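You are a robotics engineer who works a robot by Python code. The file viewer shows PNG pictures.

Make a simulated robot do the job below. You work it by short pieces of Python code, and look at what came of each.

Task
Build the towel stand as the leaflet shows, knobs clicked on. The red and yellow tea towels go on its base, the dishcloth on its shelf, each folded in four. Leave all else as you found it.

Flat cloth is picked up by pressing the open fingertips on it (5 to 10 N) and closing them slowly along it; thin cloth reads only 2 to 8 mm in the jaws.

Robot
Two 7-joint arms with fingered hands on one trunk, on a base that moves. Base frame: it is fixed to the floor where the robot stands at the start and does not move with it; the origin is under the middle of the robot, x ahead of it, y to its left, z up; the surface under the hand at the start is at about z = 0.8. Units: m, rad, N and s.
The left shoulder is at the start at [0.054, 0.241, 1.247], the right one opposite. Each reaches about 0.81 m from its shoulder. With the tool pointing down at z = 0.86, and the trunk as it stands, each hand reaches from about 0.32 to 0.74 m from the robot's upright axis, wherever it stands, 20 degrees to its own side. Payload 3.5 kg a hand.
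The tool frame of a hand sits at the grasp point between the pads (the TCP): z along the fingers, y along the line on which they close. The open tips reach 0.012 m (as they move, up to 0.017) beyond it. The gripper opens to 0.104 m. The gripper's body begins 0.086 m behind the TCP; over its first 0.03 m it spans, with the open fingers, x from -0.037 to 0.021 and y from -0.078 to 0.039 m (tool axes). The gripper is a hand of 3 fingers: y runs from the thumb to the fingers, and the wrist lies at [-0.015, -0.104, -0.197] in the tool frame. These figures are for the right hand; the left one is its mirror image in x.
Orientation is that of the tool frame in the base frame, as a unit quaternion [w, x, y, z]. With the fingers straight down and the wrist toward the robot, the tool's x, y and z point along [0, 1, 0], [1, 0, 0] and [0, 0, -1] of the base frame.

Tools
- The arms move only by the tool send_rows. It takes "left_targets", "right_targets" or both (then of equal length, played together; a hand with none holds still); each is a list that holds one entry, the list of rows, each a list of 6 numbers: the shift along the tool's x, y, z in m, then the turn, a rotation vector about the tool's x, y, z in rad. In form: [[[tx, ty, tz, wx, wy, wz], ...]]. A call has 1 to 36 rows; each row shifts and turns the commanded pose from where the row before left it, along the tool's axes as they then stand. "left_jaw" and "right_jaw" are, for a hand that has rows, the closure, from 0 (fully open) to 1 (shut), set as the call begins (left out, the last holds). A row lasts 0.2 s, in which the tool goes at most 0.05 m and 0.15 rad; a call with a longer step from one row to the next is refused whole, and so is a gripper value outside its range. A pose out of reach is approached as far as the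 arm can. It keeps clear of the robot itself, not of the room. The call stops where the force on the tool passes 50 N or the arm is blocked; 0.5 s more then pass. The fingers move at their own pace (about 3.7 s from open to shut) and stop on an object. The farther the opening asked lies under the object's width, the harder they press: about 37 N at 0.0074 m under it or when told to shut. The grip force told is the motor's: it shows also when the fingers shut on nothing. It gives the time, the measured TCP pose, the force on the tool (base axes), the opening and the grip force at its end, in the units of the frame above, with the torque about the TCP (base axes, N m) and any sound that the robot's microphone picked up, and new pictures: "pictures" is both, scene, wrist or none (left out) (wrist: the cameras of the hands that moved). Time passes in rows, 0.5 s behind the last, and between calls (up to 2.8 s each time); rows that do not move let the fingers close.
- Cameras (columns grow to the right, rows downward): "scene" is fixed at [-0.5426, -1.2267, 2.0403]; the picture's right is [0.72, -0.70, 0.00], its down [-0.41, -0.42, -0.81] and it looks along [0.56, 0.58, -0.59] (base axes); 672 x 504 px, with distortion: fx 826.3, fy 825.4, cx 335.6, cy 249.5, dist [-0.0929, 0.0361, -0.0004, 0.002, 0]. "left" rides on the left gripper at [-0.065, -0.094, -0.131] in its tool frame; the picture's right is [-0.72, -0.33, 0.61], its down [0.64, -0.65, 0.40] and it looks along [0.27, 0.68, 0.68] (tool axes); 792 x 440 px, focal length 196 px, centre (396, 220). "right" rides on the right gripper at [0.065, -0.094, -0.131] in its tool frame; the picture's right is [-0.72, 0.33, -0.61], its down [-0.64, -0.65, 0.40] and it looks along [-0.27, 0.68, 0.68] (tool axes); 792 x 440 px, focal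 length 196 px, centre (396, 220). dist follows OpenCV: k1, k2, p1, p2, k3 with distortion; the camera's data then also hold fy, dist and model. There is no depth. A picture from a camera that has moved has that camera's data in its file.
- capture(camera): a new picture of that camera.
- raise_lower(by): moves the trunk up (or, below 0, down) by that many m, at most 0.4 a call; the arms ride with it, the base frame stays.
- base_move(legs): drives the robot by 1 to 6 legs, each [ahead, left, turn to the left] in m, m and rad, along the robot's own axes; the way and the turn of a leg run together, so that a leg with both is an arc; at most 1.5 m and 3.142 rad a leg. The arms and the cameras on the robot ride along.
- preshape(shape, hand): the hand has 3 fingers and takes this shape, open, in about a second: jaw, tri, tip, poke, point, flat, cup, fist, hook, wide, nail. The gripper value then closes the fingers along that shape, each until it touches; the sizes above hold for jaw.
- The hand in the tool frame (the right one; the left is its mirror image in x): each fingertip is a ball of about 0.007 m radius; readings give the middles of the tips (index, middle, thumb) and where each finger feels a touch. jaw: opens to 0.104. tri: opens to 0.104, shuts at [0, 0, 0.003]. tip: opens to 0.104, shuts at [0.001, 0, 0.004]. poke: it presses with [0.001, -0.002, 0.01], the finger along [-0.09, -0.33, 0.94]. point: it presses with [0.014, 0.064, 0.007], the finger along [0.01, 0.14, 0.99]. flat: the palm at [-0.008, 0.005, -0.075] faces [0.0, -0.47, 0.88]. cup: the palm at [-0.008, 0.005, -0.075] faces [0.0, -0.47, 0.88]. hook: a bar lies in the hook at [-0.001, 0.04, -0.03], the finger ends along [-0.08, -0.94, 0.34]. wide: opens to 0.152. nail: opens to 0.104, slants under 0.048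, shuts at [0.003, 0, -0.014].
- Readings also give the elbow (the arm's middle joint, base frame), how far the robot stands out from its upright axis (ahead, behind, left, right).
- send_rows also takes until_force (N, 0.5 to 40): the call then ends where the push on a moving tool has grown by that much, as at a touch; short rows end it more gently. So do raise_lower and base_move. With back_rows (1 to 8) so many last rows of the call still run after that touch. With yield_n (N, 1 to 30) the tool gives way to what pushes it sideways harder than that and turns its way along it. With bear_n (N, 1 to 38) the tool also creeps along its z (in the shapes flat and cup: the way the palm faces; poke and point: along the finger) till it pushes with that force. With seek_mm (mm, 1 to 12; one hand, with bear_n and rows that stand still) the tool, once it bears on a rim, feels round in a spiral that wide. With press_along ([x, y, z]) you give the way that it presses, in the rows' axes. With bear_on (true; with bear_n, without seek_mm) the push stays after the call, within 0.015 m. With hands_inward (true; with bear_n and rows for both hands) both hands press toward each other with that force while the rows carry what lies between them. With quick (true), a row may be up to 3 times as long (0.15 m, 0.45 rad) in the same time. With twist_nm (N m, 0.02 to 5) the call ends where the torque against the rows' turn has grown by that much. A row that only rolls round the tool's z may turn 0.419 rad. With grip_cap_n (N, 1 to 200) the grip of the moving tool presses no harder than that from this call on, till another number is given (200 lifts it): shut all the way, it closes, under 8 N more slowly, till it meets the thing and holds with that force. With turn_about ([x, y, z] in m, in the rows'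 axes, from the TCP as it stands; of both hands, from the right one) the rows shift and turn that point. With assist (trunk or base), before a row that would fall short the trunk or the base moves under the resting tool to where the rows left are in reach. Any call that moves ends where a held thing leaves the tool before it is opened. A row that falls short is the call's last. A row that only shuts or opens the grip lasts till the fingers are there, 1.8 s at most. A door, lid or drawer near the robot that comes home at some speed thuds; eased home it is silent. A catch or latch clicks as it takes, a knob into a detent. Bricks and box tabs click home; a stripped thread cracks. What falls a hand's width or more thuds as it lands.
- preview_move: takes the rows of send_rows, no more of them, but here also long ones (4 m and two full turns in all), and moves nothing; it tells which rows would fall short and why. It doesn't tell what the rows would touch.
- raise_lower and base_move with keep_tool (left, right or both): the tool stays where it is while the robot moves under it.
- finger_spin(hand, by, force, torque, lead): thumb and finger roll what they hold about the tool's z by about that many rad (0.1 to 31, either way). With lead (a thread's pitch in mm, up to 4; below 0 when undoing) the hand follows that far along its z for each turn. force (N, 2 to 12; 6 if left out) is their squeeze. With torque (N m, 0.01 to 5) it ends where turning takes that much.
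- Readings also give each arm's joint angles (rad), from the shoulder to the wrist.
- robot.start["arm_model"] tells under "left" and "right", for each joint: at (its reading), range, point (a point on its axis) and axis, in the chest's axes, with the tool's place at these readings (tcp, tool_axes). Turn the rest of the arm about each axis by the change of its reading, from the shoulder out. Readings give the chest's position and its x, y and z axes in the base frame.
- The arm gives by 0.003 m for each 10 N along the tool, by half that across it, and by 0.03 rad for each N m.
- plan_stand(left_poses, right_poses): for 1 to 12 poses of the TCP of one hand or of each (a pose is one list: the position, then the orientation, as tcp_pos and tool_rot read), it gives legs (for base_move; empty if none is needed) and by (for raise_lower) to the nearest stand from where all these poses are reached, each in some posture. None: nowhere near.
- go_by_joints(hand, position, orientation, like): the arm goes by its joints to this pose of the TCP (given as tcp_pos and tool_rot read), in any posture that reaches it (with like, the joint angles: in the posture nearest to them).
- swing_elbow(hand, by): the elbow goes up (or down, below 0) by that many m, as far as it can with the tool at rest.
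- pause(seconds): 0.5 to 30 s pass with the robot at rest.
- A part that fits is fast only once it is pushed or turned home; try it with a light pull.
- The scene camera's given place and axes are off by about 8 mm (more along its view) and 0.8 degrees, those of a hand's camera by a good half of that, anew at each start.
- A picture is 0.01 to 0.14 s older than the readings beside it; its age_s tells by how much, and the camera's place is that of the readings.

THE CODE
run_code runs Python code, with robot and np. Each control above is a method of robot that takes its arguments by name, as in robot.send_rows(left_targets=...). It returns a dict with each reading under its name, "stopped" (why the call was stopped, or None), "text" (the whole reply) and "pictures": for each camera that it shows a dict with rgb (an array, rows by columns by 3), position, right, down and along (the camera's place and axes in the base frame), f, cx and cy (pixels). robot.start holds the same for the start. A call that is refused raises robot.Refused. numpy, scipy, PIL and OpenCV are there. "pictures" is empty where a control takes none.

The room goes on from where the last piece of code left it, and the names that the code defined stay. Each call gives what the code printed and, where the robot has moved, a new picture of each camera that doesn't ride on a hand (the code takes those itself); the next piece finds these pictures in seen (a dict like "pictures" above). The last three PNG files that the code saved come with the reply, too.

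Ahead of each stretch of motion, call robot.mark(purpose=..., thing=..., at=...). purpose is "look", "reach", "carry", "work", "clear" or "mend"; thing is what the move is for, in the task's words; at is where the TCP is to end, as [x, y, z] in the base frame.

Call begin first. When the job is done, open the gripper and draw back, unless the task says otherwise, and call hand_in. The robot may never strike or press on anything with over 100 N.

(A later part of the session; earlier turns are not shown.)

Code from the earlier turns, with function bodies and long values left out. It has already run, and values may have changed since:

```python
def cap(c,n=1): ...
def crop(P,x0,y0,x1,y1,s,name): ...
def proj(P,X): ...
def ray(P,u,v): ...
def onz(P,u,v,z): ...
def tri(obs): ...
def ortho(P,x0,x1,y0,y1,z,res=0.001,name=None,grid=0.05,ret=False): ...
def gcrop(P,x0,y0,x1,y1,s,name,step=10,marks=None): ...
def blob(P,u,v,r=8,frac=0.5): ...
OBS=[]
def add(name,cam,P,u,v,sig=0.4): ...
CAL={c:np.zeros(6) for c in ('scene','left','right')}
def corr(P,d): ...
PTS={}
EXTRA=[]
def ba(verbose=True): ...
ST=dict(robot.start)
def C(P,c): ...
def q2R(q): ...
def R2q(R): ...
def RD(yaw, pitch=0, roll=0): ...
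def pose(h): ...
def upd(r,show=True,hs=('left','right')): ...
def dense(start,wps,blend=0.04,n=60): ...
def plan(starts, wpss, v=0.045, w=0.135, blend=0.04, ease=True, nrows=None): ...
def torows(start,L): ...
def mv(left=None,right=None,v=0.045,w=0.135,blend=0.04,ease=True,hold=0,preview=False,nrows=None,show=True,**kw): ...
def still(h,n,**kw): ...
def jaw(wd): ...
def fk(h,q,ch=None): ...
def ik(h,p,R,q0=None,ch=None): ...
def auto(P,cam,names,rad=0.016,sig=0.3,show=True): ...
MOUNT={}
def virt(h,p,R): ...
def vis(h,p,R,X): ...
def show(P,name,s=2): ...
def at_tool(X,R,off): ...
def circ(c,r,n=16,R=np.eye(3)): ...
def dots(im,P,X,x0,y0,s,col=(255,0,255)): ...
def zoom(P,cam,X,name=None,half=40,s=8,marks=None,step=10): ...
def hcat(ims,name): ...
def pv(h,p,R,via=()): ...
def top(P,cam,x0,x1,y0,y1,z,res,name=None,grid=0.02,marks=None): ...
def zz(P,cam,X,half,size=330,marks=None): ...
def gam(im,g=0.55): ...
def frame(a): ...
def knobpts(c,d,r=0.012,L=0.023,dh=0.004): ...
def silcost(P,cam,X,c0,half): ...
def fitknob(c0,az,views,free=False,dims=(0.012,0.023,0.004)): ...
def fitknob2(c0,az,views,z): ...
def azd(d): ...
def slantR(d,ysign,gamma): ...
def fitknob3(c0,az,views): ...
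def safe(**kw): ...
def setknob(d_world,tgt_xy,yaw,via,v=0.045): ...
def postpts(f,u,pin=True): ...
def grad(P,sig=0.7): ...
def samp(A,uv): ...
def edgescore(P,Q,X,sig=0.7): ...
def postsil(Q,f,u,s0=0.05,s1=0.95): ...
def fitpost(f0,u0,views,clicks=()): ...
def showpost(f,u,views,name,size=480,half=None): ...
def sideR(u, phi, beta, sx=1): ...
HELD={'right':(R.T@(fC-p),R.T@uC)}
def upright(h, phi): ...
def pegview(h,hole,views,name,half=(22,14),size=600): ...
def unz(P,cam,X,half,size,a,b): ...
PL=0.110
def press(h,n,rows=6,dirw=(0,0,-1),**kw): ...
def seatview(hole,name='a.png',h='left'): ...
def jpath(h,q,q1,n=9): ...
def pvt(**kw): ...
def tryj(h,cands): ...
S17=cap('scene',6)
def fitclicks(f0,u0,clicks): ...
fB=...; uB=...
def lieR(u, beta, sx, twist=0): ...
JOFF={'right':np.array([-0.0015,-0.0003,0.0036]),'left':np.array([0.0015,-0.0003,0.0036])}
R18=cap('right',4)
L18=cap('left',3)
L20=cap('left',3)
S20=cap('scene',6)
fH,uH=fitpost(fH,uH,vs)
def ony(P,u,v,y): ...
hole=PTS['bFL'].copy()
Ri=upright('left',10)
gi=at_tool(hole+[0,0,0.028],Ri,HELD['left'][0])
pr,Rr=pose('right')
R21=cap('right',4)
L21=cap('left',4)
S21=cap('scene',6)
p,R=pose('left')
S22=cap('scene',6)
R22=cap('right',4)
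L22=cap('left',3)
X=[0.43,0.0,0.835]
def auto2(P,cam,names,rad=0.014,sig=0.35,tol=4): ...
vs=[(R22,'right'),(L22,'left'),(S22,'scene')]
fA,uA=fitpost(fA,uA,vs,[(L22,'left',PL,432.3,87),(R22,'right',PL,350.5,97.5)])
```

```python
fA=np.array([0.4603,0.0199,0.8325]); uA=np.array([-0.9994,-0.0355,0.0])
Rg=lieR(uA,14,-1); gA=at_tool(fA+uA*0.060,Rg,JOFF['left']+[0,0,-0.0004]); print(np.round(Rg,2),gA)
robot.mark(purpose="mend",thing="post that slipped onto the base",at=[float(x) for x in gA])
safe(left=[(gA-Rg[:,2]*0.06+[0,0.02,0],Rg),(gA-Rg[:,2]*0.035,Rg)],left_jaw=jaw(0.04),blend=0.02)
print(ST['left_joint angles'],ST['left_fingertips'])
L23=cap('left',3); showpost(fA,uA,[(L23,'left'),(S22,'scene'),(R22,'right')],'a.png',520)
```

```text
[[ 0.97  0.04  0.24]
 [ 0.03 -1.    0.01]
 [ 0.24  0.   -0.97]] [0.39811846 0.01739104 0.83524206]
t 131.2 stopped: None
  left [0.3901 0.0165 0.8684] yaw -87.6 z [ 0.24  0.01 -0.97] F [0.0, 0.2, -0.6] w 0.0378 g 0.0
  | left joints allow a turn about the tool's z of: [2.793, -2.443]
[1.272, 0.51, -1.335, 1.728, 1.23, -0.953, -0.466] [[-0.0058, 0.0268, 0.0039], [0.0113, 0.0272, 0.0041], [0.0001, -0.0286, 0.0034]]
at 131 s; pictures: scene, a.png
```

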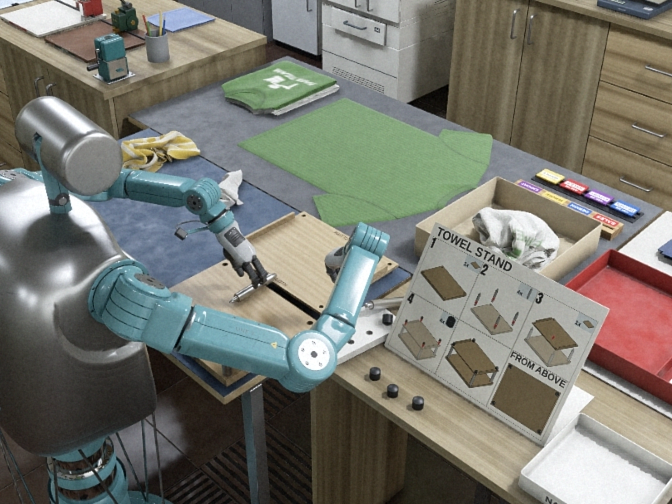

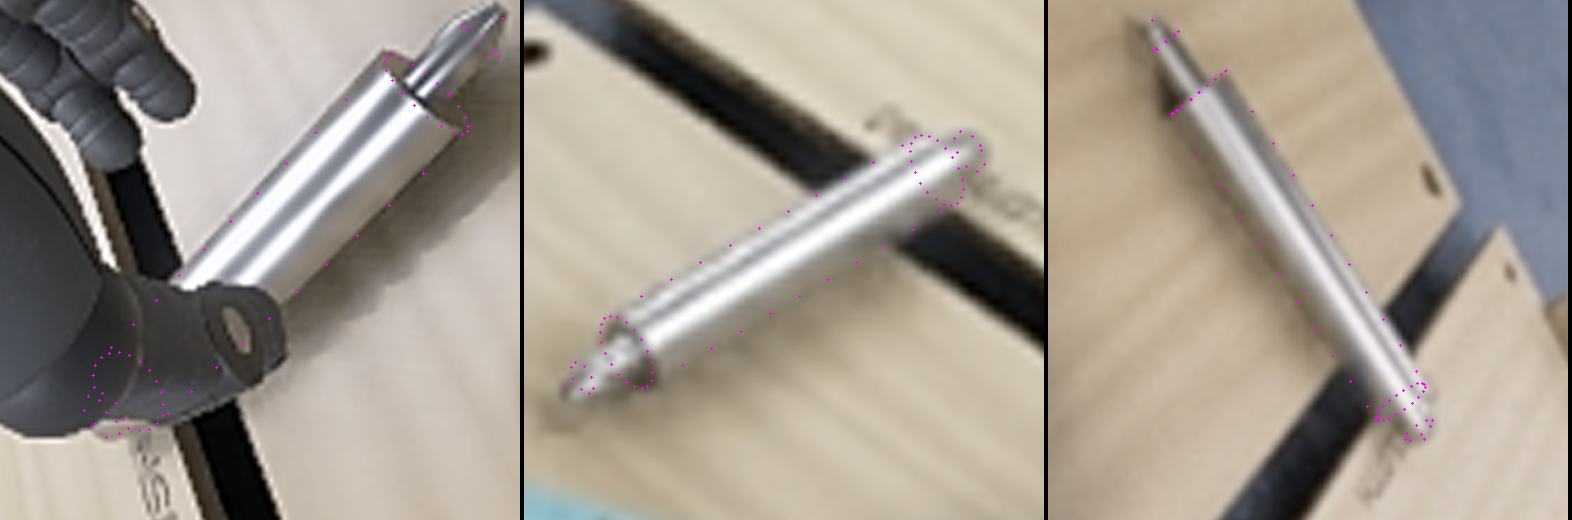

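```python
r=safe(left=[(gA+[0,0.0004,0],Rg)],v=0.012,until_force=4,left_jaw=jaw(0.034))
r=still('left',3,left_jaw=1.0,grip_cap_n=14); print(ST['left_fingertips'])
p,R=pose('left'); HELD['left']=(R.T@(fA-p),R.T@uA); print(HELD['left'][0]+HELD['left'][1]*0.06)
```

```text
t 133.2 stopped: None
  left [0.3985 0.0181 0.8356] yaw -88.1 z [ 0.24  0.01 -0.97] F [0.7, -0.1, -0.2] w 0.0337 g 0.0
  | left joints allow a turn about the tool's z of: [2.618, -2.618]
t 134.8 stopped: None
  left [0.3983 0.018  0.8358] yaw -88.1 z [ 0.24  0.01 -0.97] F [0.3, 0.0, -0.7] w 0.0183 g 13.8
  | left_mean force: [0.26, -0.27, -0.43] | left_touch: [[-0.0054, 0.0118, 0.0036], [0.0105, 0.0122, 0.0045], [0.0003, -0.0096, 0.0035]] | right_mean force: [-1.38, -0.02, 0.59] | left joints allow a turn about the tool's z of: [2.618, -2.618]
[[-0.0063, 0.0158, 0.0044], [0.0111, 0.0164, 0.0042], [0.0009, -0.0152, 0.0028]]
[0.00116012 0.0003027  0.00369468]
at 135 s; pictures: scene
```

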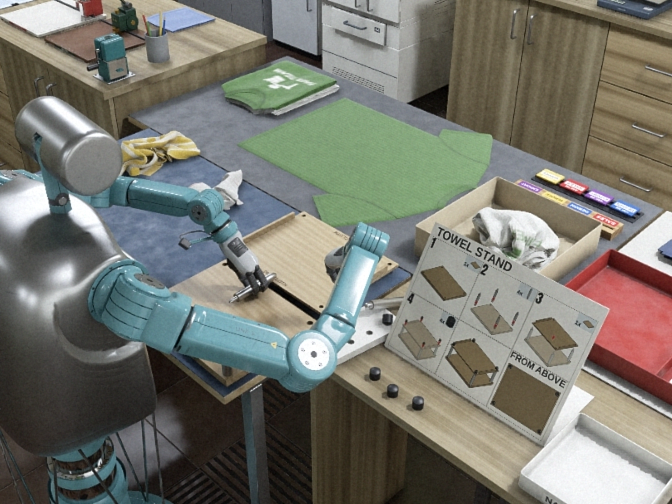

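```python
HELD['left']=(HELD['left'][0]+[0,0.0009,0],HELD['left'][1])
hole=PTS['b2FL'].copy(); Ri=upright('left',-65); gi=at_tool(hole+[0,0,0.026],Ri,HELD['left'][0])
robot.mark(purpose="carry",thing="post to the far left hole of the base",at=[float(x) for x in gi-[0,0,0.026]])
r=safe(left=[(p+[0,0,0.04],R),((0.41,0.08,0.925),RD(-35,0,-15)),(gi+[0,0,0.02],Ri),(gi,Ri)],blend=0.025)
print(ST['left_joint angles'],ST['left_fingertips'],ST['left_elbow'])
R21=cap('right',4); L21=cap('left',4); S21=cap('scene',6)
p,R=pose('left'); print(p+R@HELD['left'][0]-hole); showpost(p+R@HELD['left'][0],R@HELD['left'][1],[(L21,'left'),(R21,'right'),(S21,'scene')],'a.png',520)
pegview('left',hole,[(L21,'left'),(R21,'right'),(S21,'scene')],'b.png',half=(24,14,14),size=520)
```

```text
t 139.6 stopped: None
  left [0.4195 0.1547 0.9094] yaw 24.9 z [ 0.41 -0.88 -0.24] F [-2.9, 1.9, -5.3] w 0.0183 g 14.1
  | left_touch: [[-0.0054, 0.011, 0.0037], [0.0096, 0.012, 0.004], [0.0004, -0.0107, 0.0033]] | left joints allow a turn about the tool's z of: [6.283, -2.443]
[0.162, 0.651, -0.358, 1.995, 0.442, -0.34, 1.595] [[-0.0063, 0.0158, 0.0044], [0.0103, 0.0165, 0.0034], [0.0009, -0.0152, 0.0028]] [-0.006, 0.415, 0.926]
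[ 0.00048217 -0.00031267  0.02588886]
at 140 s; pictures: scene, a.png, b.png
```

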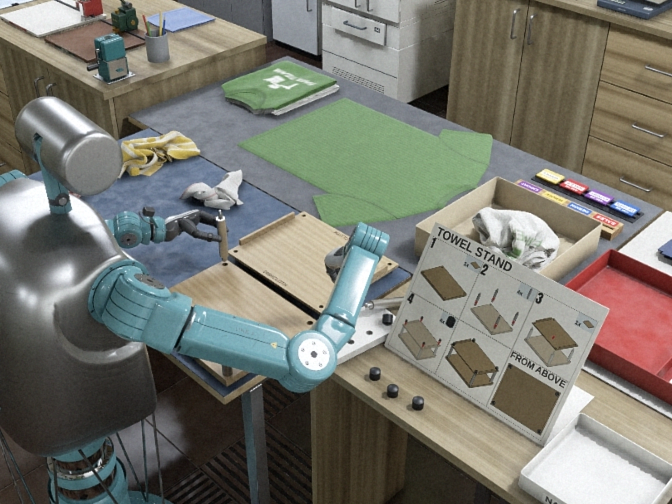

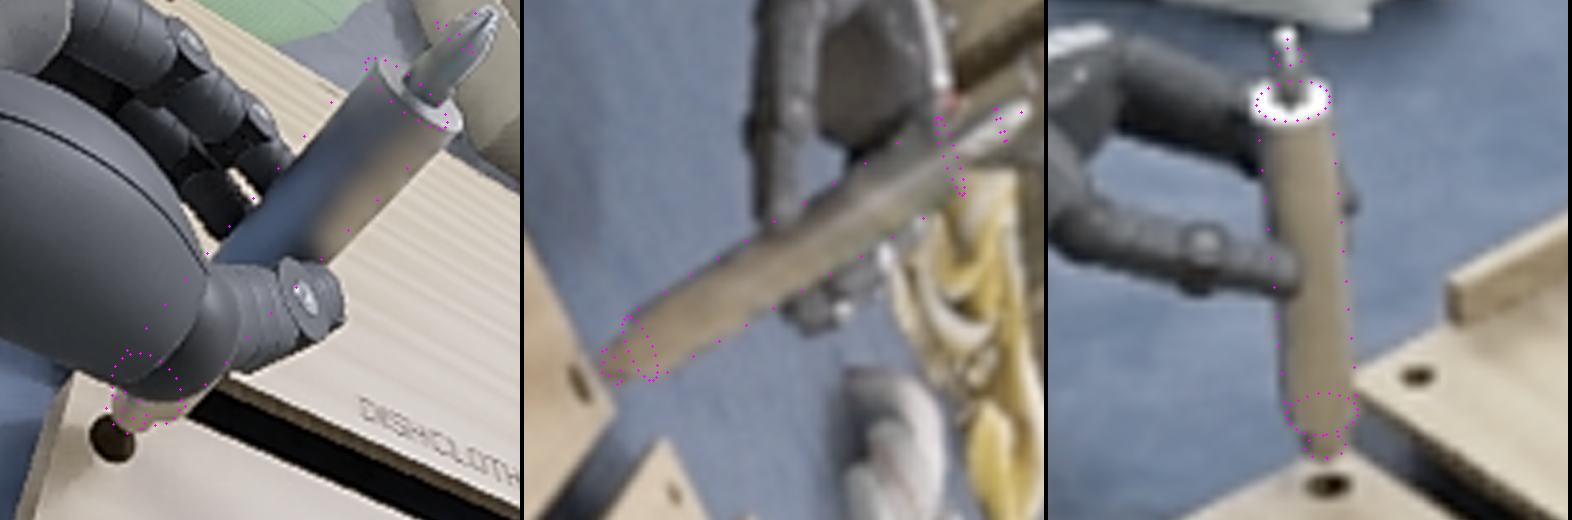

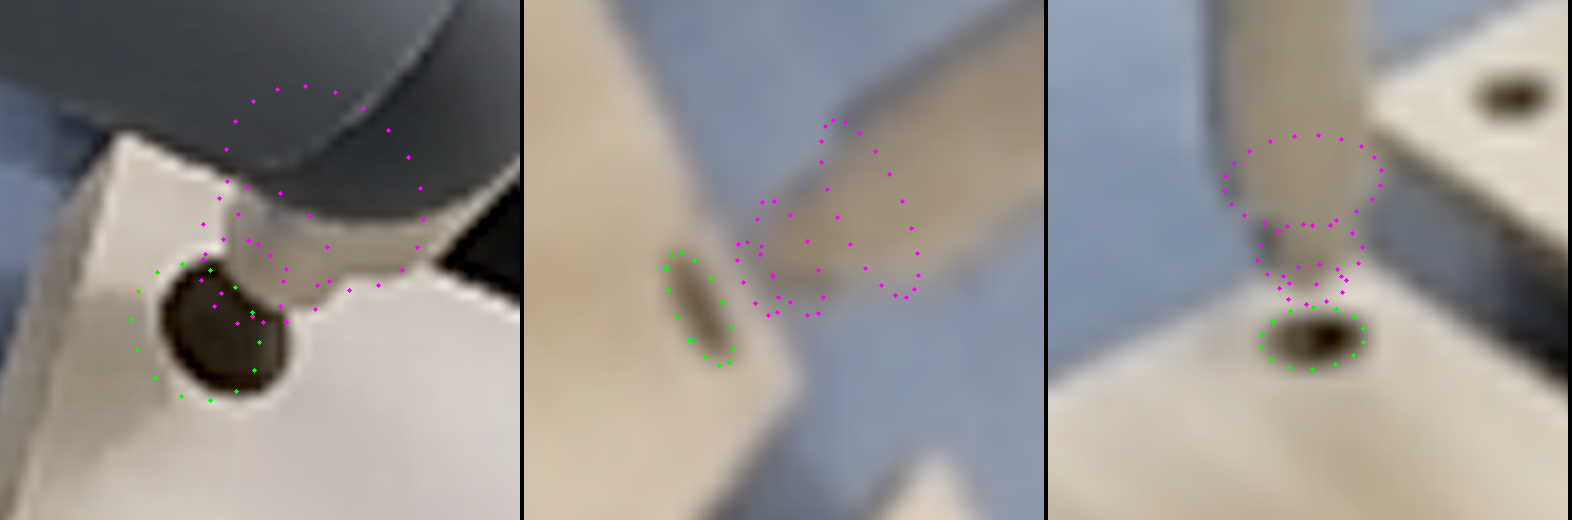

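```python
robot.mark(purpose="work",thing="set post into the far left hole",at=[float(x) for x in gi-[0,0,0.026]])
def seat(h,hole,dxy=(0,0)):
    p,R=pose(h); f=p+R@HELD[h][0]; d=np.array([dxy[0],dxy[1],0.])
    r=safe(**{h:[(p+d+[0,0,-0.004],R),(p+d+[0,0,hole[2]-f[2]-0.004],R)]},v=0.004,blend=0.002,ease=False,until_force=6)
    p,R=pose(h); f=p+R@HELD[h][0]; print('foot above board',np.round(f-hole,4),ST[h+'_fingertips']); return f[2]-hole[2]
gap=seat('left',hole,(0.0006,0))
pegview('left',hole,[(cap('left',3),'left'),(cap('right',3),'right'),(cap('scene',4),'scene')],'b.png',half=(24,14,14),size=450)
```

```text
t 141.5 stopped: None
  left [0.4198 0.1544 0.882 ] yaw 24.8 z [ 0.41 -0.88 -0.24] F [-4.4, 2.4, -0.6] w 0.0185 g 13.9
  | left_touch: [[-0.0061, 0.0114, 0.003], [0.0092, 0.0112, 0.0045], [-0.0009, -0.0098, 0.003]] | left joints allow a turn about the tool's z of: [5.76, -2.618]
foot above board [ 0.001  -0.0006 -0.0015] [[-0.0063, 0.0158, 0.0044], [0.0103, 0.0165, 0.0034], [-0.001, -0.0152, 0.0032]]
at 142 s; pictures: scene, b.png
```

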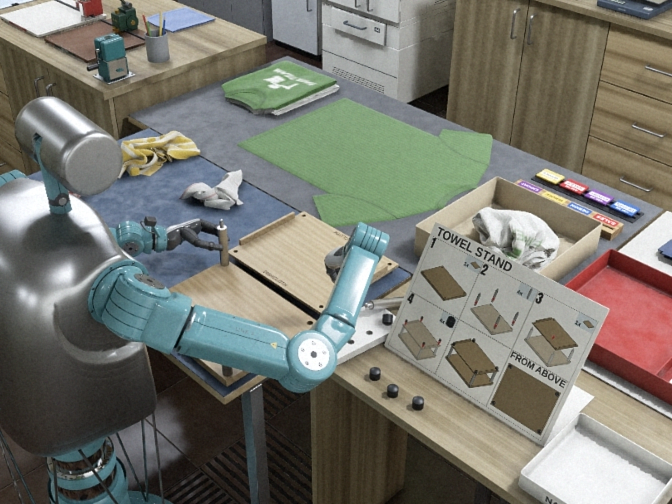

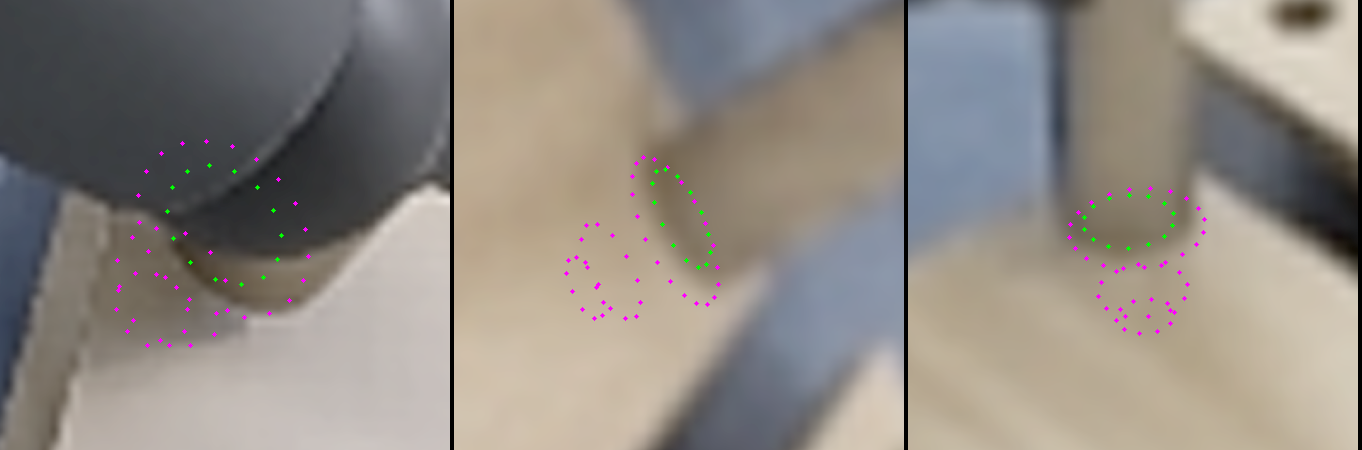

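```python
robot.mark(purpose="clear",thing="post in the far left hole",at=[0.33,0.24,0.97])
r=still('left',1,left_jaw=jaw(0.05))
p,R=pose('left')
r=safe(left=[(p-R[:,2]*0.055,R),((0.31,0.24,0.98),RD(5,0,-35))],blend=0.025)
Rg=lieR(uB,-21,-1,twist=-12); gB=at_tool(fB+uB*0.036,Rg,JOFF['right']+[0,0,-0.0004]); print(np.round(Rg,2),gB,gB+Rg@[-0.015,-0.104,-0.197])
robot.mark(purpose="reach",thing="post lying at the holder's far end",at=[float(x) for x in gB])
r=upd(robot.base_move(legs=[[0.07,0,0]]))
print(pvt(right=[(gB-Rg[:,2]*0.035,Rg),(gB,Rg)]))
print(ik('right',gB,Rg)[0])
```

```text
t 144.1 stopped: None
  left [0.4197 0.1543 0.8823] yaw 24.8 z [ 0.41 -0.88 -0.24] F [-4.1, 1.8, -4.6] w 0.0497 g 0.1
  | left_mean force: [-3.94, 1.96, -4.12] | right_mean force: [-1.38, -0.05, 0.64] | left joints allow a turn about the tool's z of: [5.76, -2.618]
t 146.3 stopped: None
  left [0.3104 0.2403 0.9788] yaw 5.3 z [ 0.05 -0.57 -0.82] F [-0.7, 1.2, -3.0] w 0.0499 g 0.0
  | left joints allow a turn about the tool's z of: [0.175, -1.92]
[[-1.    0.03 -0.01]
 [ 0.03  0.98 -0.19]
 [ 0.   -0.19 -0.98]] [ 0.57602267 -0.23511403  0.83782165] [ 0.58956047 -0.29923785  1.0512575 ]
t 147.8 stopped: None
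  left [0.3806 0.2401 0.9786] yaw 5.3 z [ 0.05 -0.57 -0.82] F [-0.6, 1.3, -3.4] w 0.0499 g 0.1
  right [ 0.5395 -0.2352  0.9401] yaw 85.8 z [ 0.31 -0.02 -0.95] F [-1.0, -0.2, 0.2] w 0.0352 g 0.1
6: every row is in reach
[ 1.32204812  0.32917154 -0.86177136  0.60670002  1.3411721  -1.48111348 -1.42074448]
at 148 s; pictures: scene
```

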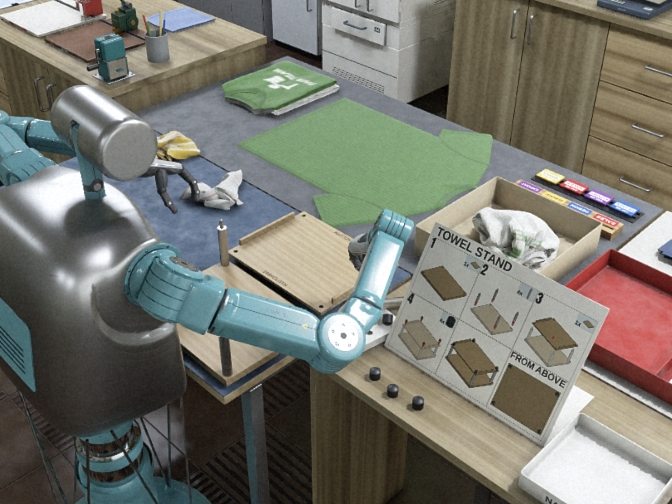

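```python
Rg=lieR(uB,-23,-1,twist=-18); gB=at_tool(fB+uB*0.034,Rg,JOFF['right']+[0,0,-0.0006]); print(gB,gB+Rg@[-0.015,-0.104,-0.197])
r=safe(right=[(gB-Rg[:,2]*0.03,Rg)],right_jaw=jaw(0.032),v=0.03); print(ST['right_joint angles'])
R24=cap('right',4); L24=cap('left',3); showpost(fB,uB,[(R24,'right'),(L24,'left')],'a.png',700)
```

```text
[ 0.57404675 -0.23475216  0.83819574] [ 0.58487716 -0.27716773  1.05713322]
t 149.1 stopped: None
  right [ 0.5736 -0.2254  0.8668] yaw 90.9 z [ 0.03 -0.28 -0.96] F [-1.8, 0.1, 0.7] w 0.031 g 0.0
  | right joints allow a turn about the tool's z of: [3.316, -0.175]
[1.34, 0.36, -0.915, 0.796, 1.295, -1.539, -1.299]
at 149 s; pictures: scene, a.png
```

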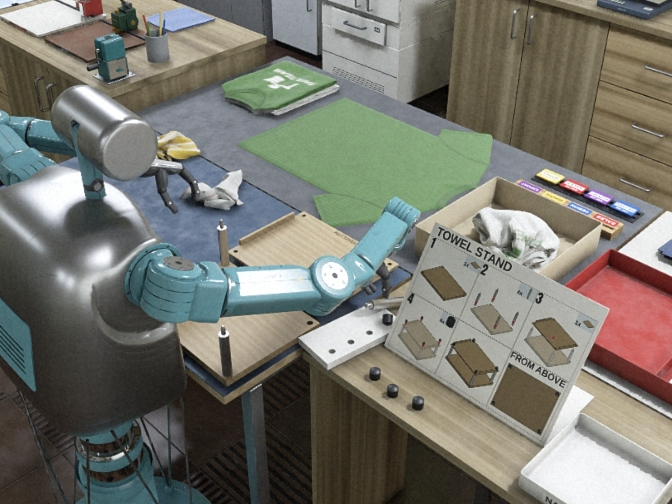

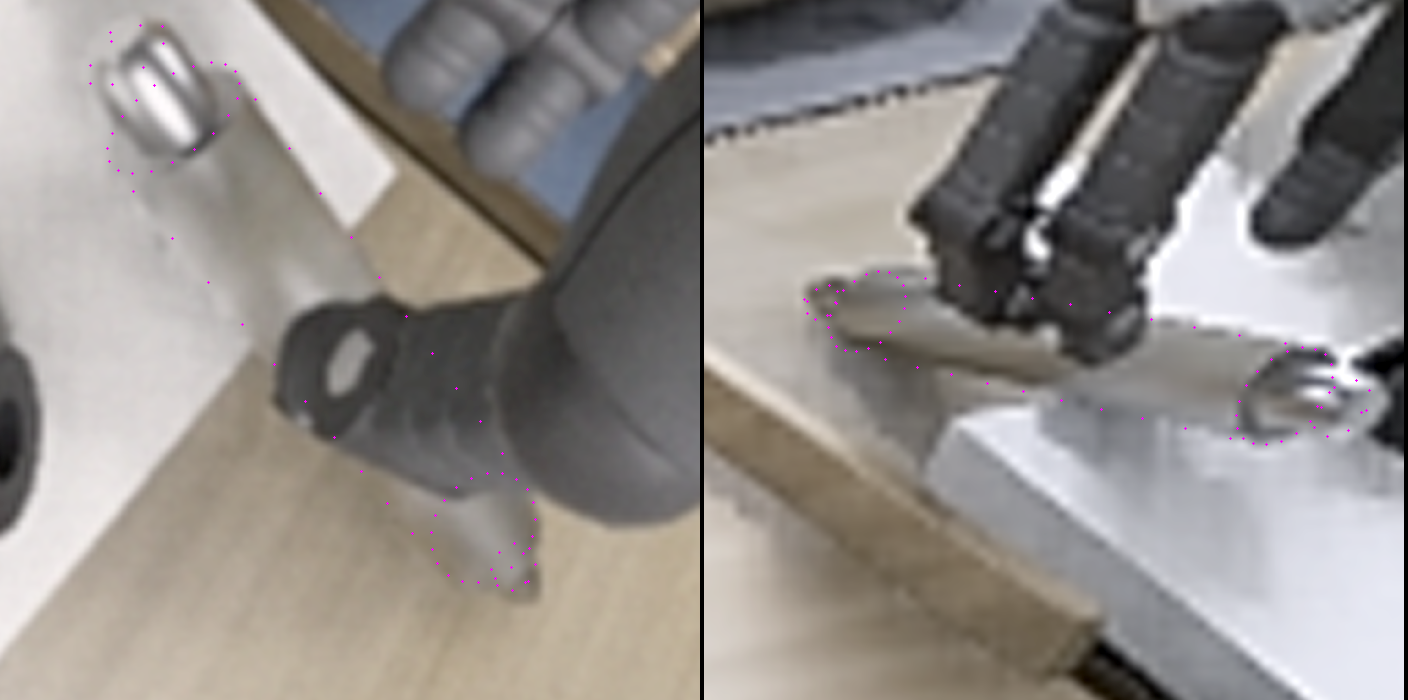

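```python
r=safe(right=[(gB,Rg)],v=0.012,until_force=4)
r=still('right',3,right_jaw=1.0,grip_cap_n=13); print(ST['right_fingertips'])
p,R=pose('right'); HELD['right']=(R.T@(fB-p),R.T@uB); print(HELD['right'][0]+HELD['right'][1]*0.034)
```

```text
t 150.7 stopped: None
  right [ 0.5745 -0.2349  0.8394] yaw 90.2 z [ 0.03 -0.29 -0.96] F [-1.9, 0.6, 3.0] w 0.031 g 0.0
  | right_touch: [[0.0098, 0.0231, 0.012], -, -] | right joints allow a turn about the tool's z of: [3.142, -0.175]
t 152.3 stopped: None
  right [ 0.5747 -0.2354  0.8382] yaw 90.2 z [ 0.03 -0.29 -0.96] F [-1.7, 0.4, 0.7] w 0.0178 g 12.9
  | left_mean force: [-0.89, 1.02, -2.56] | right_mean force: [-1.51, 0.4, 1.76] | right_touch: [[0.0047, 0.0115, 0.0024], [-0.0112, 0.0107, 0.0047], [0.0007, -0.0108, 0.0032]] | right joints allow a turn about the tool's z of: [3.142, -0.175]
[[0.0061, 0.0149, 0.0038], [-0.0109, 0.0146, 0.0042], [0.0002, -0.0158, 0.0029]]
[-0.00084325  0.00033895  0.00280295]
at 152 s; pictures: scene
```

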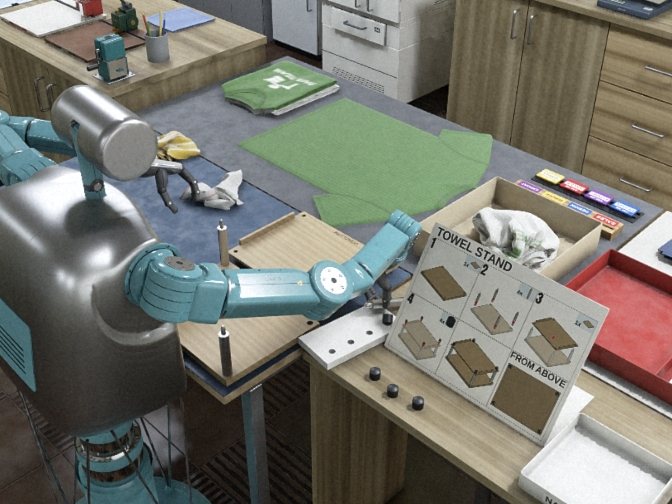

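```python
def armclear(h,obst):
    p,R,pts=fk(h,ST[h+'_joint angles']); segs=[(pts[1],pts[3],0.055),(pts[3],pts[5],0.045),(pts[5],pts[6],0.04),(p+R@MOUNT[h][0],p+R@MOUNT[h][0]+[0,0,1e-4],0.022)]
    out=[]
    for X in obst:
        d=[]
        for a,b,r_ in segs: t=np.clip((X-a)@(b-a)/((b-a)@(b-a)),0,1); d.append(np.linalg.norm(a+t*(b-a)-X)-r_)
        out.append(np.round(d,3).tolist())
    return out
PTOP=[np.array([0.185,-0.1606,0.952]),np.array([0.4216,0.152,0.952])]
uT=np.array([1,0,0.]); Rt=lieR(uT,-23,-1); fT=np.array([0.342,0.0,0.8325]); gt=at_tool(fT,Rt,HELD['right'][0]); print(Rt@HELD['right'][1])
robot.mark(purpose="mend",thing="post, laid on the base for a new grip",at=[float(x) for x in gt])
r=safe(right=[(p+[-0.01,0.005,0.05],R),((0.47,-0.11,0.90),Rt),(gt+[0,0,0.04],Rt)],blend=0.03,v=0.04)
print(ST['right_elbow'],armclear('right',PTOP[:1]),ST['right_fingertips'])
R25=cap('right',4); L25=cap('left',3); S25=cap('scene',4); p,R=pose('right')
showpost(p+R@HELD['right'][0],R@HELD['right'][1],[(R25,'right'),(L25,'left'),(S25,'scene')],'a.png',520)
```

```text
[ 0.9999681   0.00659919 -0.00449967]
t 154.9 stopped: None
  right [0.3738 0.0001 0.8748] yaw 90.1 z [ 0.38 -0.   -0.92] F [-1.2, 0.2, -0.2] w 0.0176 g 13.3
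  | right_touch: [[0.0048, 0.011, 0.002], [-0.01, 0.011, 0.0047], [0.0, -0.0114, 0.0027]] | right joints allow a turn about the tool's z of: [1.396, -3.665]
[0.2229, -0.349, 0.959] [[0.117, 0.076, 0.138, 0.083]] [[0.0061, 0.0149, 0.0038], [-0.0109, 0.0146, 0.0042], [0.0002, -0.0158, 0.0029]]
at 155 s; pictures: scene, a.png
```

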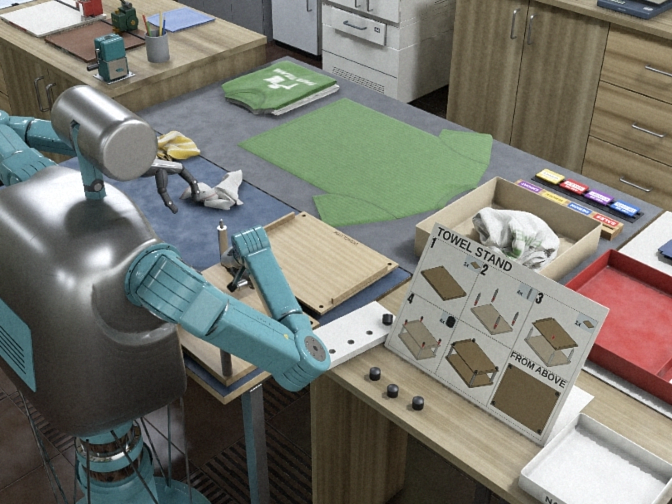

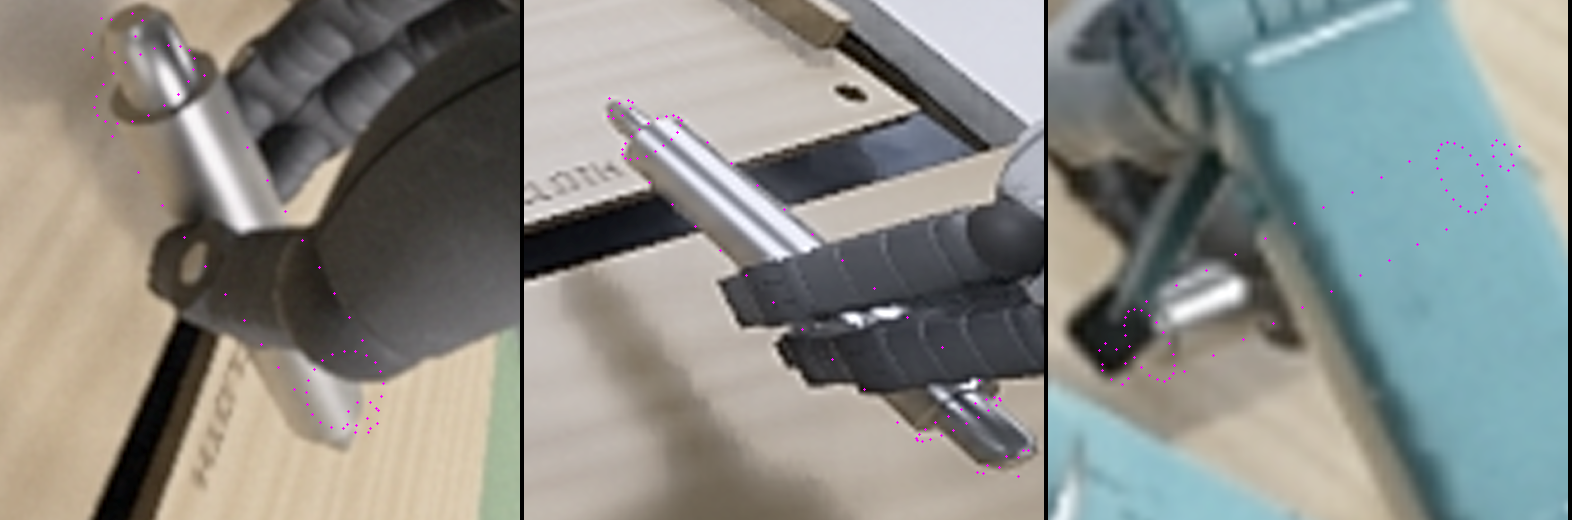

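```python
r=safe(right=[(gt+[0,0,0.008],Rt)],v=0.02)
r=safe(right=[(gt+[0,0,-0.003],Rt)],v=0.003,ease=False,until_force=3.5)
p,R=pose('right'); print(p+R@HELD['right'][0])
r=still('right',1,right_jaw=jaw(0.04))
R25=cap('right',4); L25=cap('left',3)
showpost(fT,uT,[(R25,'right'),(L25,'left')],'a.png',520)
```

```text
t 156.1 stopped: None
  right [ 0.3745 -0.001   0.8424] yaw 90.2 z [ 0.39  0.   -0.92] F [-1.2, 0.1, 0.1] w 0.0176 g 13.0
  | right_touch: [[0.0045, 0.0104, 0.0025], [-0.0101, 0.0111, 0.0055], [0.0003, -0.0113, 0.0032]] | right joints allow a turn about the tool's z of: [1.396, -3.84]
t 157.6 stopped: stopped in row 4 (right hand): the force on the tool changed by as much as was asked; the commanded pose now lies on the row's line, as far along as the tool got
  right [0.3737 0.0003 0.8366] yaw 89.7 z [ 0.39 -0.   -0.92] F [-2.5, 0.6, 1.8] w 0.0176 g 13.2
  | right_touch: [[0.0053, 0.0106, 0.0031], [-0.0109, 0.0105, 0.0046], [0.0011, -0.0109, 0.004]] | right joints allow a turn about the tool's z of: [1.396, -3.84] | stopped in row 4 (right hand): the force on the tool changed by as much as was asked; the commanded pose now lies on the row's line, as far along as the tool got
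[0.34158054 0.00060594 0.83440085]
t 159.3 stopped: None
  right [0.3738 0.0004 0.837 ] yaw 89.7 z [ 0.39 -0.   -0.92] F [-2.2, 1.4, 2.1] w 0.0431 g 0.0
  | left_mean force: [-0.64, 0.91, -2.1] | right_mean force: [-2.19, 0.38, 1.93] | right_touch: [[0.0107, 0.0345, 0.0118], -, -] | right joints allow a turn about the tool's z of: [1.396, -3.84]
at 159 s; pictures: scene, a.png
```

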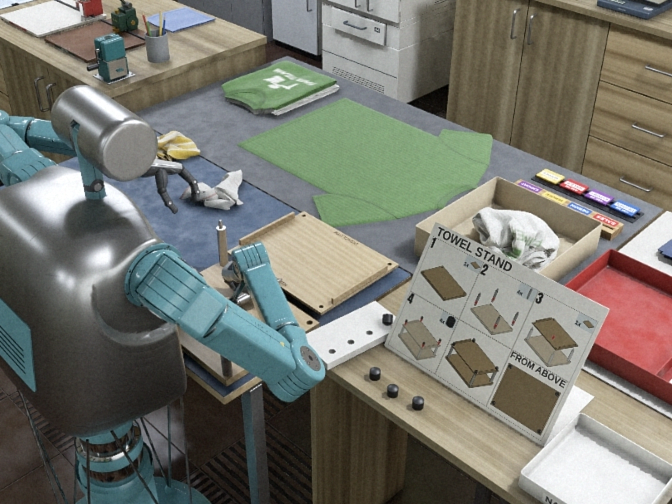

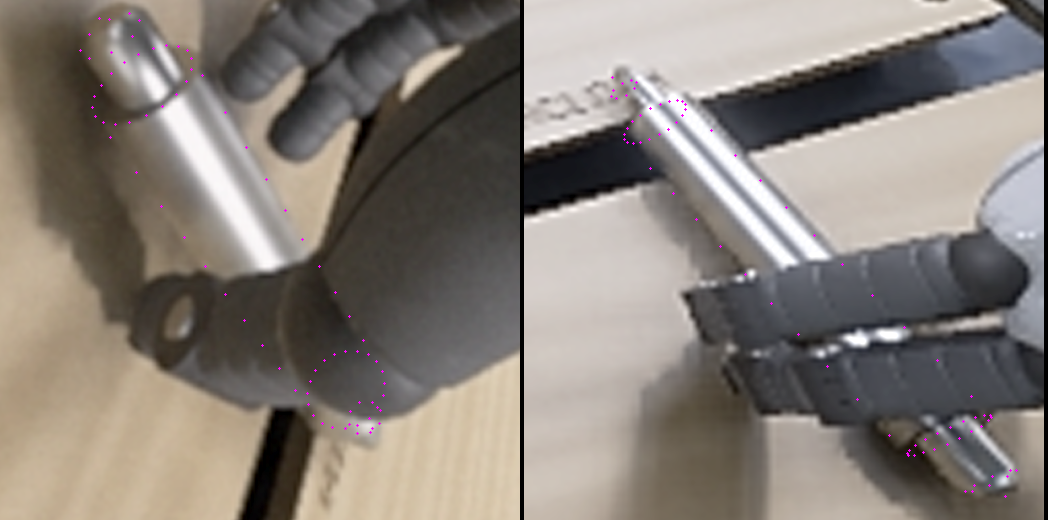

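```python
fB2=np.array([0.3435,-0.001,0.8325]); uB2=np.array([0.9998,-0.018,0]); Rg=lieR(uB2,13,1); gB=at_tool(fB2+uB2*0.062,Rg,JOFF['left']+[0,0,-0.0004])
robot.mark(purpose="reach",thing="post lying on the base",at=[float(x) for x in gB])
p,R=pose('right'); pl,Rl=pose('left')
r=safe(right=[(p-R[:,2]*0.03+[0,0,0.02],R),((0.39,-0.17,0.96),RD(70,0,-12)),((0.40,-0.30,0.97),RD(40)),((0.40,-0.34,0.97),RD(30))],
       left=[(pl+[-0.005,-0.01,0.025],RD(-8,0,-28)),((0.37,0.14,1.02),RD(-45,0,-15)),((0.40,0.02,0.96),RD(-80,0,-13)),(gB-Rg[:,2]*0.035,Rg)],left_jaw=jaw(0.038),blend=0.03)
print(ST['left_joint angles'],armclear('left',PTOP[1:]),armclear('right',PTOP[:1]))
R26=cap('right',4); L26=cap('left',3); S26=cap('scene',5)
showpost(fB2,uB2,[(L26,'left'),(R26,'right'),(S26,'scene')],'a.png',520)
```

```text
t 162.9 stopped: None
  left [ 0.4116 -0.003   0.8702] yaw -91.1 z [-0.22 -0.   -0.97] F [1.4, 0.8, -1.3] w 0.0356 g 0.1
  right [ 0.4017 -0.34    0.9694] yaw 30.5 z [-0.    0.01 -1.  ] F [-0.4, 0.9, 0.1] w 0.0407 g 0.1
  | left joints allow a turn about the tool's z of: [1.222, -3.491] | right joints allow a turn about the tool's z of: [1.222, -3.142]
[1.082, 0.278, -0.965, 1.45, 1.452, -1.426, -0.593] [[0.156, 0.046, 0.073, 0.073]] [[0.222, 0.306, 0.289, 0.227]]
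at 163 s; pictures: scene, a.png
```

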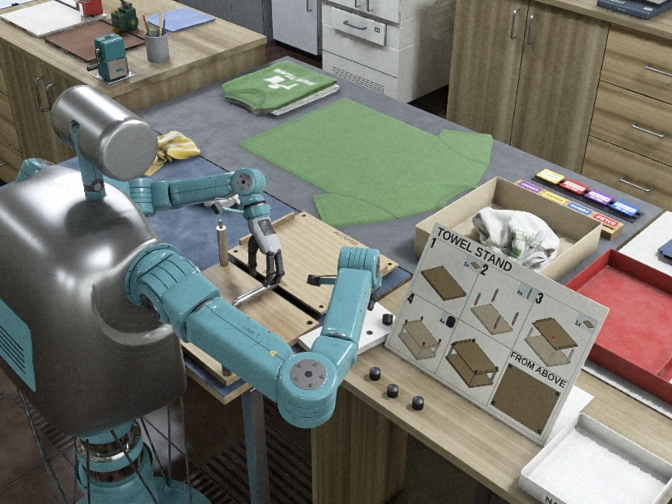

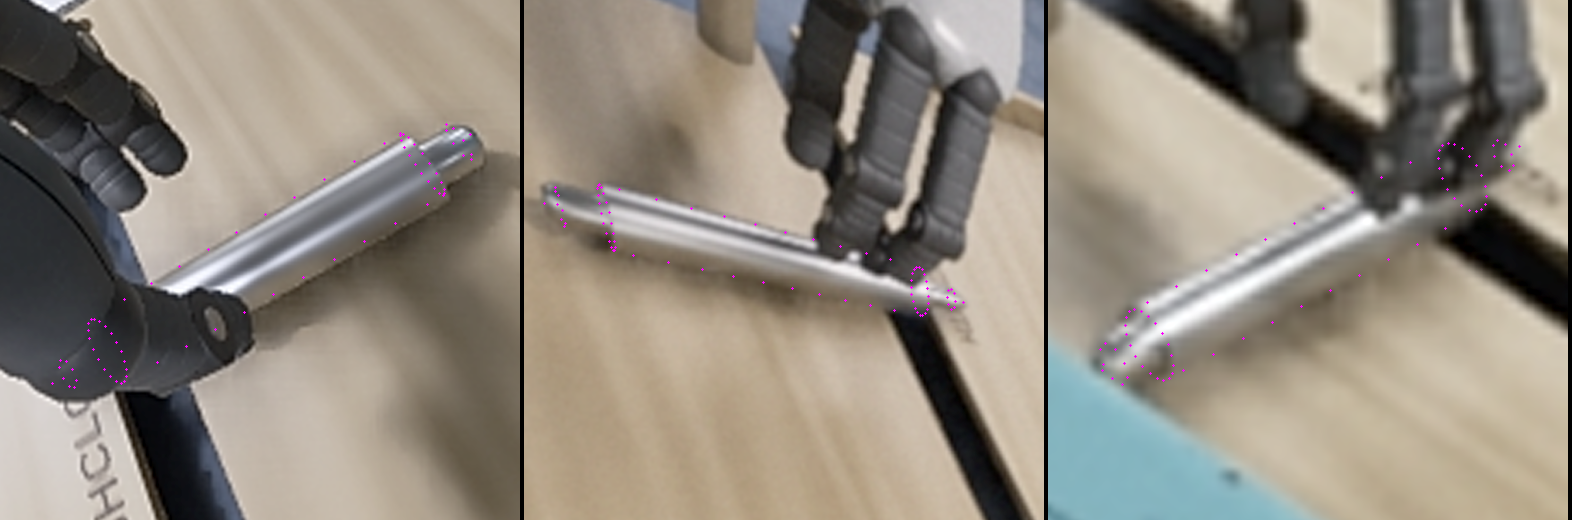

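```python
r=safe(left=[(gB+[0,0.0005,0],Rg)],v=0.012,until_force=4,left_jaw=jaw(0.034))
r=still('left',3,left_jaw=1.0,grip_cap_n=14); print(ST['left_fingertips'],armclear('left',PTOP[1:]))
p,R=pose('left'); HELD['left']=(R.T@(fB2-p),R.T@uB2); print(HELD['left'][0]+HELD['left'][1]*0.062)
```

```text
t 164.8 stopped: None
  left [ 0.4051 -0.0014  0.8362] yaw -91.0 z [-0.22  0.   -0.97] F [0.9, 0.4, 0.0] w 0.033 g 0.0
  | left_touch: [-, [0.0148, 0.0224, 0.0111], -] | left joints allow a turn about the tool's z of: [1.047, -3.491]
t 166.4 stopped: None
  left [ 0.4053 -0.0015  0.8365] yaw -91.0 z [-0.22  0.   -0.97] F [0.9, 0.0, -0.5] w 0.015 g 12.9
  | left_mean force: [0.8, -0.11, 0.02] | left_touch: [[-0.0051, 0.0105, 0.0033], [0.0114, 0.0114, 0.0051], [0.0004, -0.0118, 0.0032]] | right_mean force: [-0.54, -0.04, 0.07] | left joints allow a turn about the tool's z of: [1.047, -3.491]
[[-0.0056, 0.0147, 0.0045], [0.0107, 0.0152, 0.0041], [-0.0002, -0.016, 0.0031]] [[0.16, 0.02, 0.053, 0.06]]
[0.00109151 0.00061232 0.00385335]
at 167 s; pictures: scene
```

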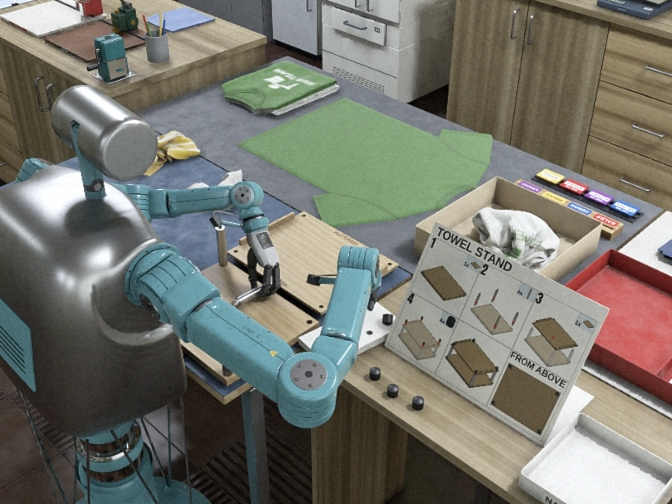

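```python
HELD['left']=(HELD['left'][0]+[0,-0.001,0],HELD['left'][1])
hole=PTS['b2NL'].copy(); Ri=upright('left',-5); gi=at_tool(hole+[0,0,0.026],Ri,HELD['left'][0])
robot.mark(purpose="carry",thing="post to the near left hole of the base",at=[float(x) for x in gi-[0,0,0.026]])
r=safe(left=[(p+[0,0,0.035],R),(p+[-0.01,0,0.085],RD(-92,0,15))],blend=0.02,v=0.035)
assert not r['stopped'] and ST['left_width']>0.012
r=upd(robot.base_move(legs=[[-0.24,0,0]]))
assert not r['stopped'] and ST['left_width']>0.012
print(pvt(left=[(gi+[0,0,0.02],Ri),(gi,Ri)]))
r=safe(left=[(gi+[0,0,0.02],Ri),(gi,Ri)],blend=0.02)
print(ST['left_joint angles'],ST['left_fingertips'],ST['left_elbow'])
R21=cap('right',4); L21=cap('left',4); S21=cap('scene',6)
p,R=pose('left'); print(p+R@HELD['left'][0]-hole); showpost(p+R@HELD['left'][0],R@HELD['left'][1],[(L21,'left'),(R21,'right'),(S21,'scene')],'a.png',520)
pegview('left',hole,[(L21,'left'),(R21,'right'),(S21,'scene')],'b.png',half=(28,14,14),size=520)
```

```text
t 168.4 stopped: None
  left [ 0.3951 -0.0018  0.9216] yaw -91.8 z [ 0.26 -0.   -0.97] F [0.5, 0.0, -1.5] w 0.015 g 14.2
  | left_touch: [[-0.0052, 0.0097, 0.0041], [0.0113, 0.01, 0.0033], [-0.0004, -0.0122, 0.0034]] | left joints allow a turn about the tool's z of: [3.142, -1.92]
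t 170.4 stopped: None
  left [ 0.1555 -0.0023  0.9218] yaw -91.9 z [ 0.26 -0.   -0.97] F [0.3, 0.4, -0.9] w 0.0147 g 13.8
  right [ 0.1616 -0.3409  0.9695] yaw 30.1 z [-0.  0. -1.] F [-0.8, -0.3, 0.7] w 0.0407 g 0.1
  | left_touch: [[-0.0049, 0.0104, 0.0039], [0.0108, 0.0102, 0.0038], [0.0002, -0.0121, 0.0034]]
10: every row is in reach
t 173.4 stopped: None
  left [0.1795 0.1508 0.9088] yaw -94.9 z [ 0.97 -0.08 -0.23] F [-1.8, 0.1, -2.6] w 0.0147 g 14.2
  | left_touch: [[-0.0046, 0.0093, 0.0042], [0.0116, 0.0101, 0.0036], [0.0, -0.0117, 0.0029]] | left joints allow a turn about the tool's z of: [2.967, -1.571]
[0.178, 1.009, -0.675, 2.304, -0.161, -0.264, -0.508] [[-0.0056, 0.0147, 0.0045], [0.0107, 0.0152, 0.0041], [-0.0002, -0.016, 0.0031]] [-0.176, 0.486, 0.996]
[0.00014116 0.00001672 0.0257132 ]
at 173 s; pictures: scene, a.png, b.png
```

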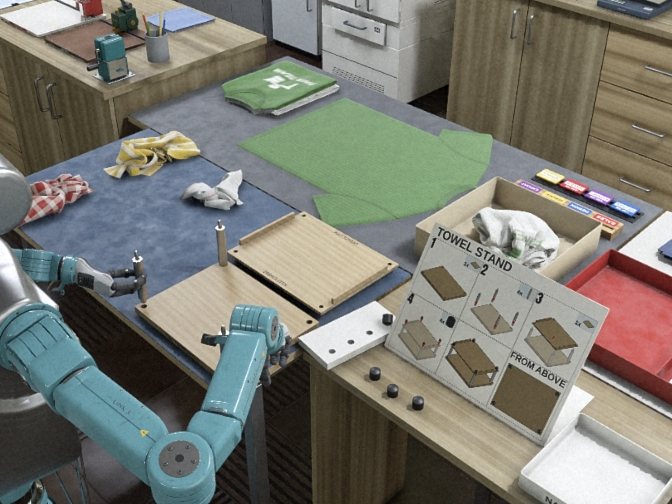

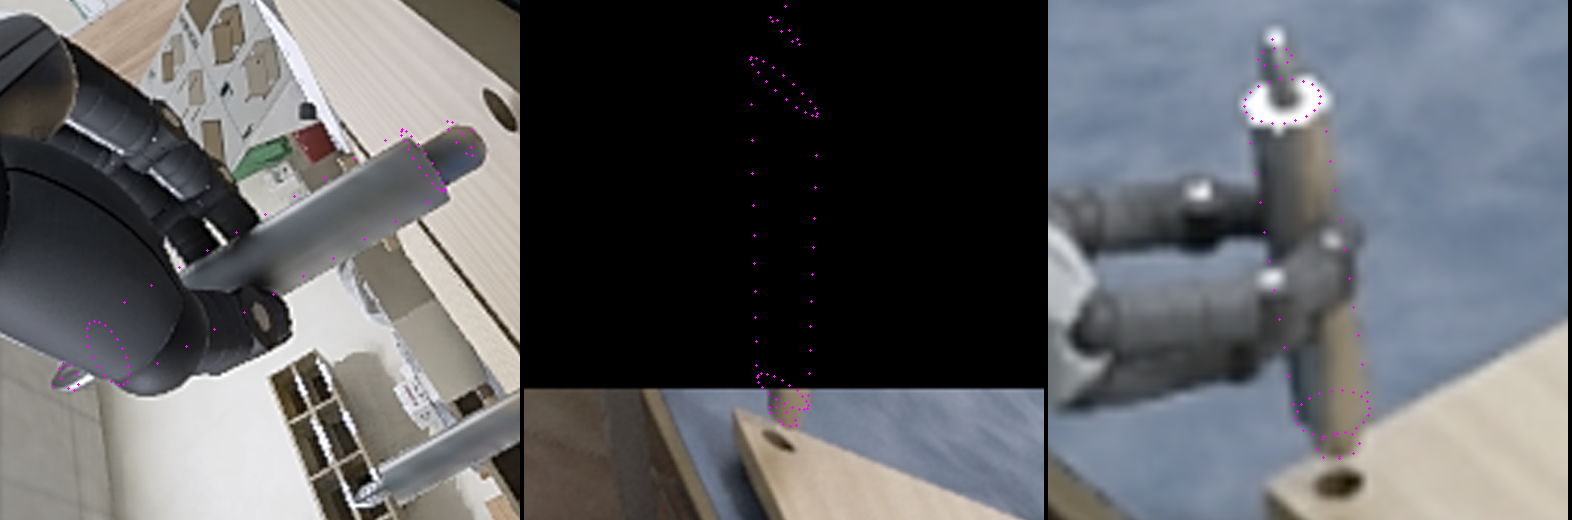

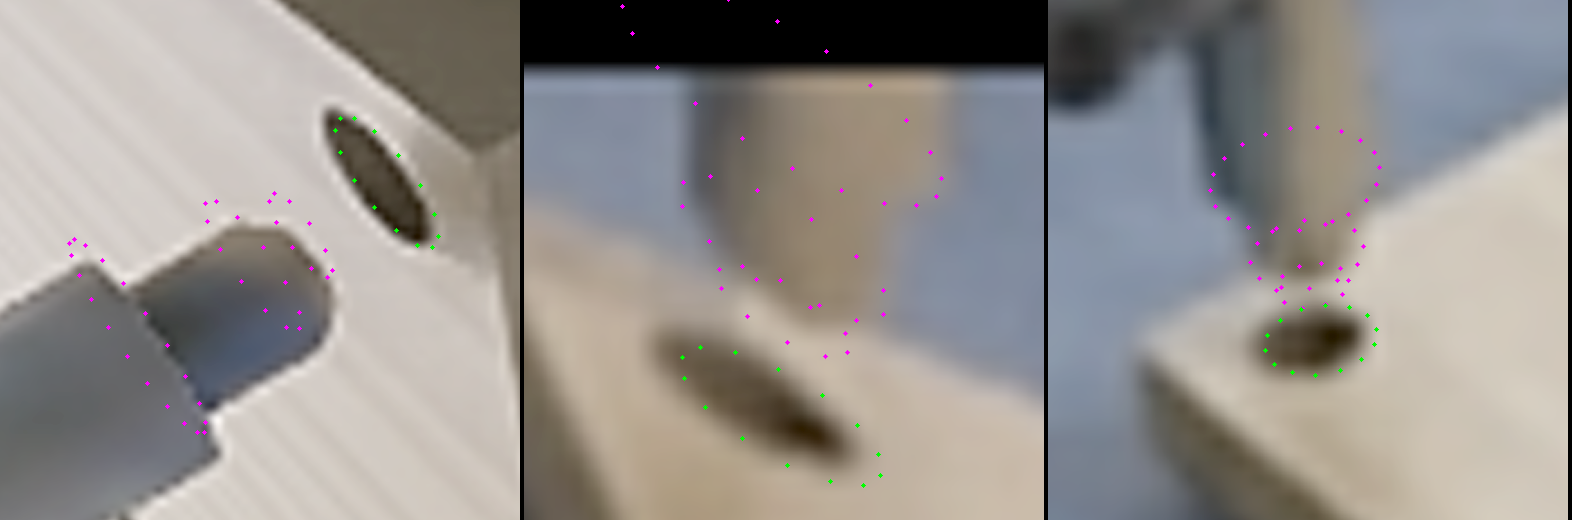

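```python
robot.mark(purpose="work",thing="set post into the near left hole",at=[float(x) for x in gi-[0,0,0.026]])
gap=seat('left',hole,(-0.002,-0.0016))
pegview('left',hole,[(cap('left',3),'left'),(cap('right',3),'right'),(cap('scene',4),'scene')],'b.png',half=(28,14,14),size=450)
```

```text
t 175.8 stopped: stopped in row 8 (left hand): the force on the tool changed by as much as was asked; the commanded pose now lies on the row's line, as far along as the tool got
  left [0.1775 0.1487 0.8836] yaw -94.9 z [ 0.97 -0.08 -0.22] F [-1.9, 0.7, 0.0] w 0.0143 g 13.9
  | left_touch: [[-0.0045, 0.0101, 0.0039], [0.0114, 0.0099, 0.0037], [-0.0003, -0.0121, 0.0028]] | left joints allow a turn about the tool's z of: [2.967, -1.571] | stopped in row 8 (left hand): the force on the tool changed by as much as was asked; the commanded pose now lies on the row's line, as far along as the tool got
foot above board [-0.0015 -0.0023  0.0005] [[-0.0052, 0.014, 0.0043], [0.0107, 0.0152, 0.0041], [0.0009, -0.017, 0.003]]
at 176 s; pictures: scene, b.png
```

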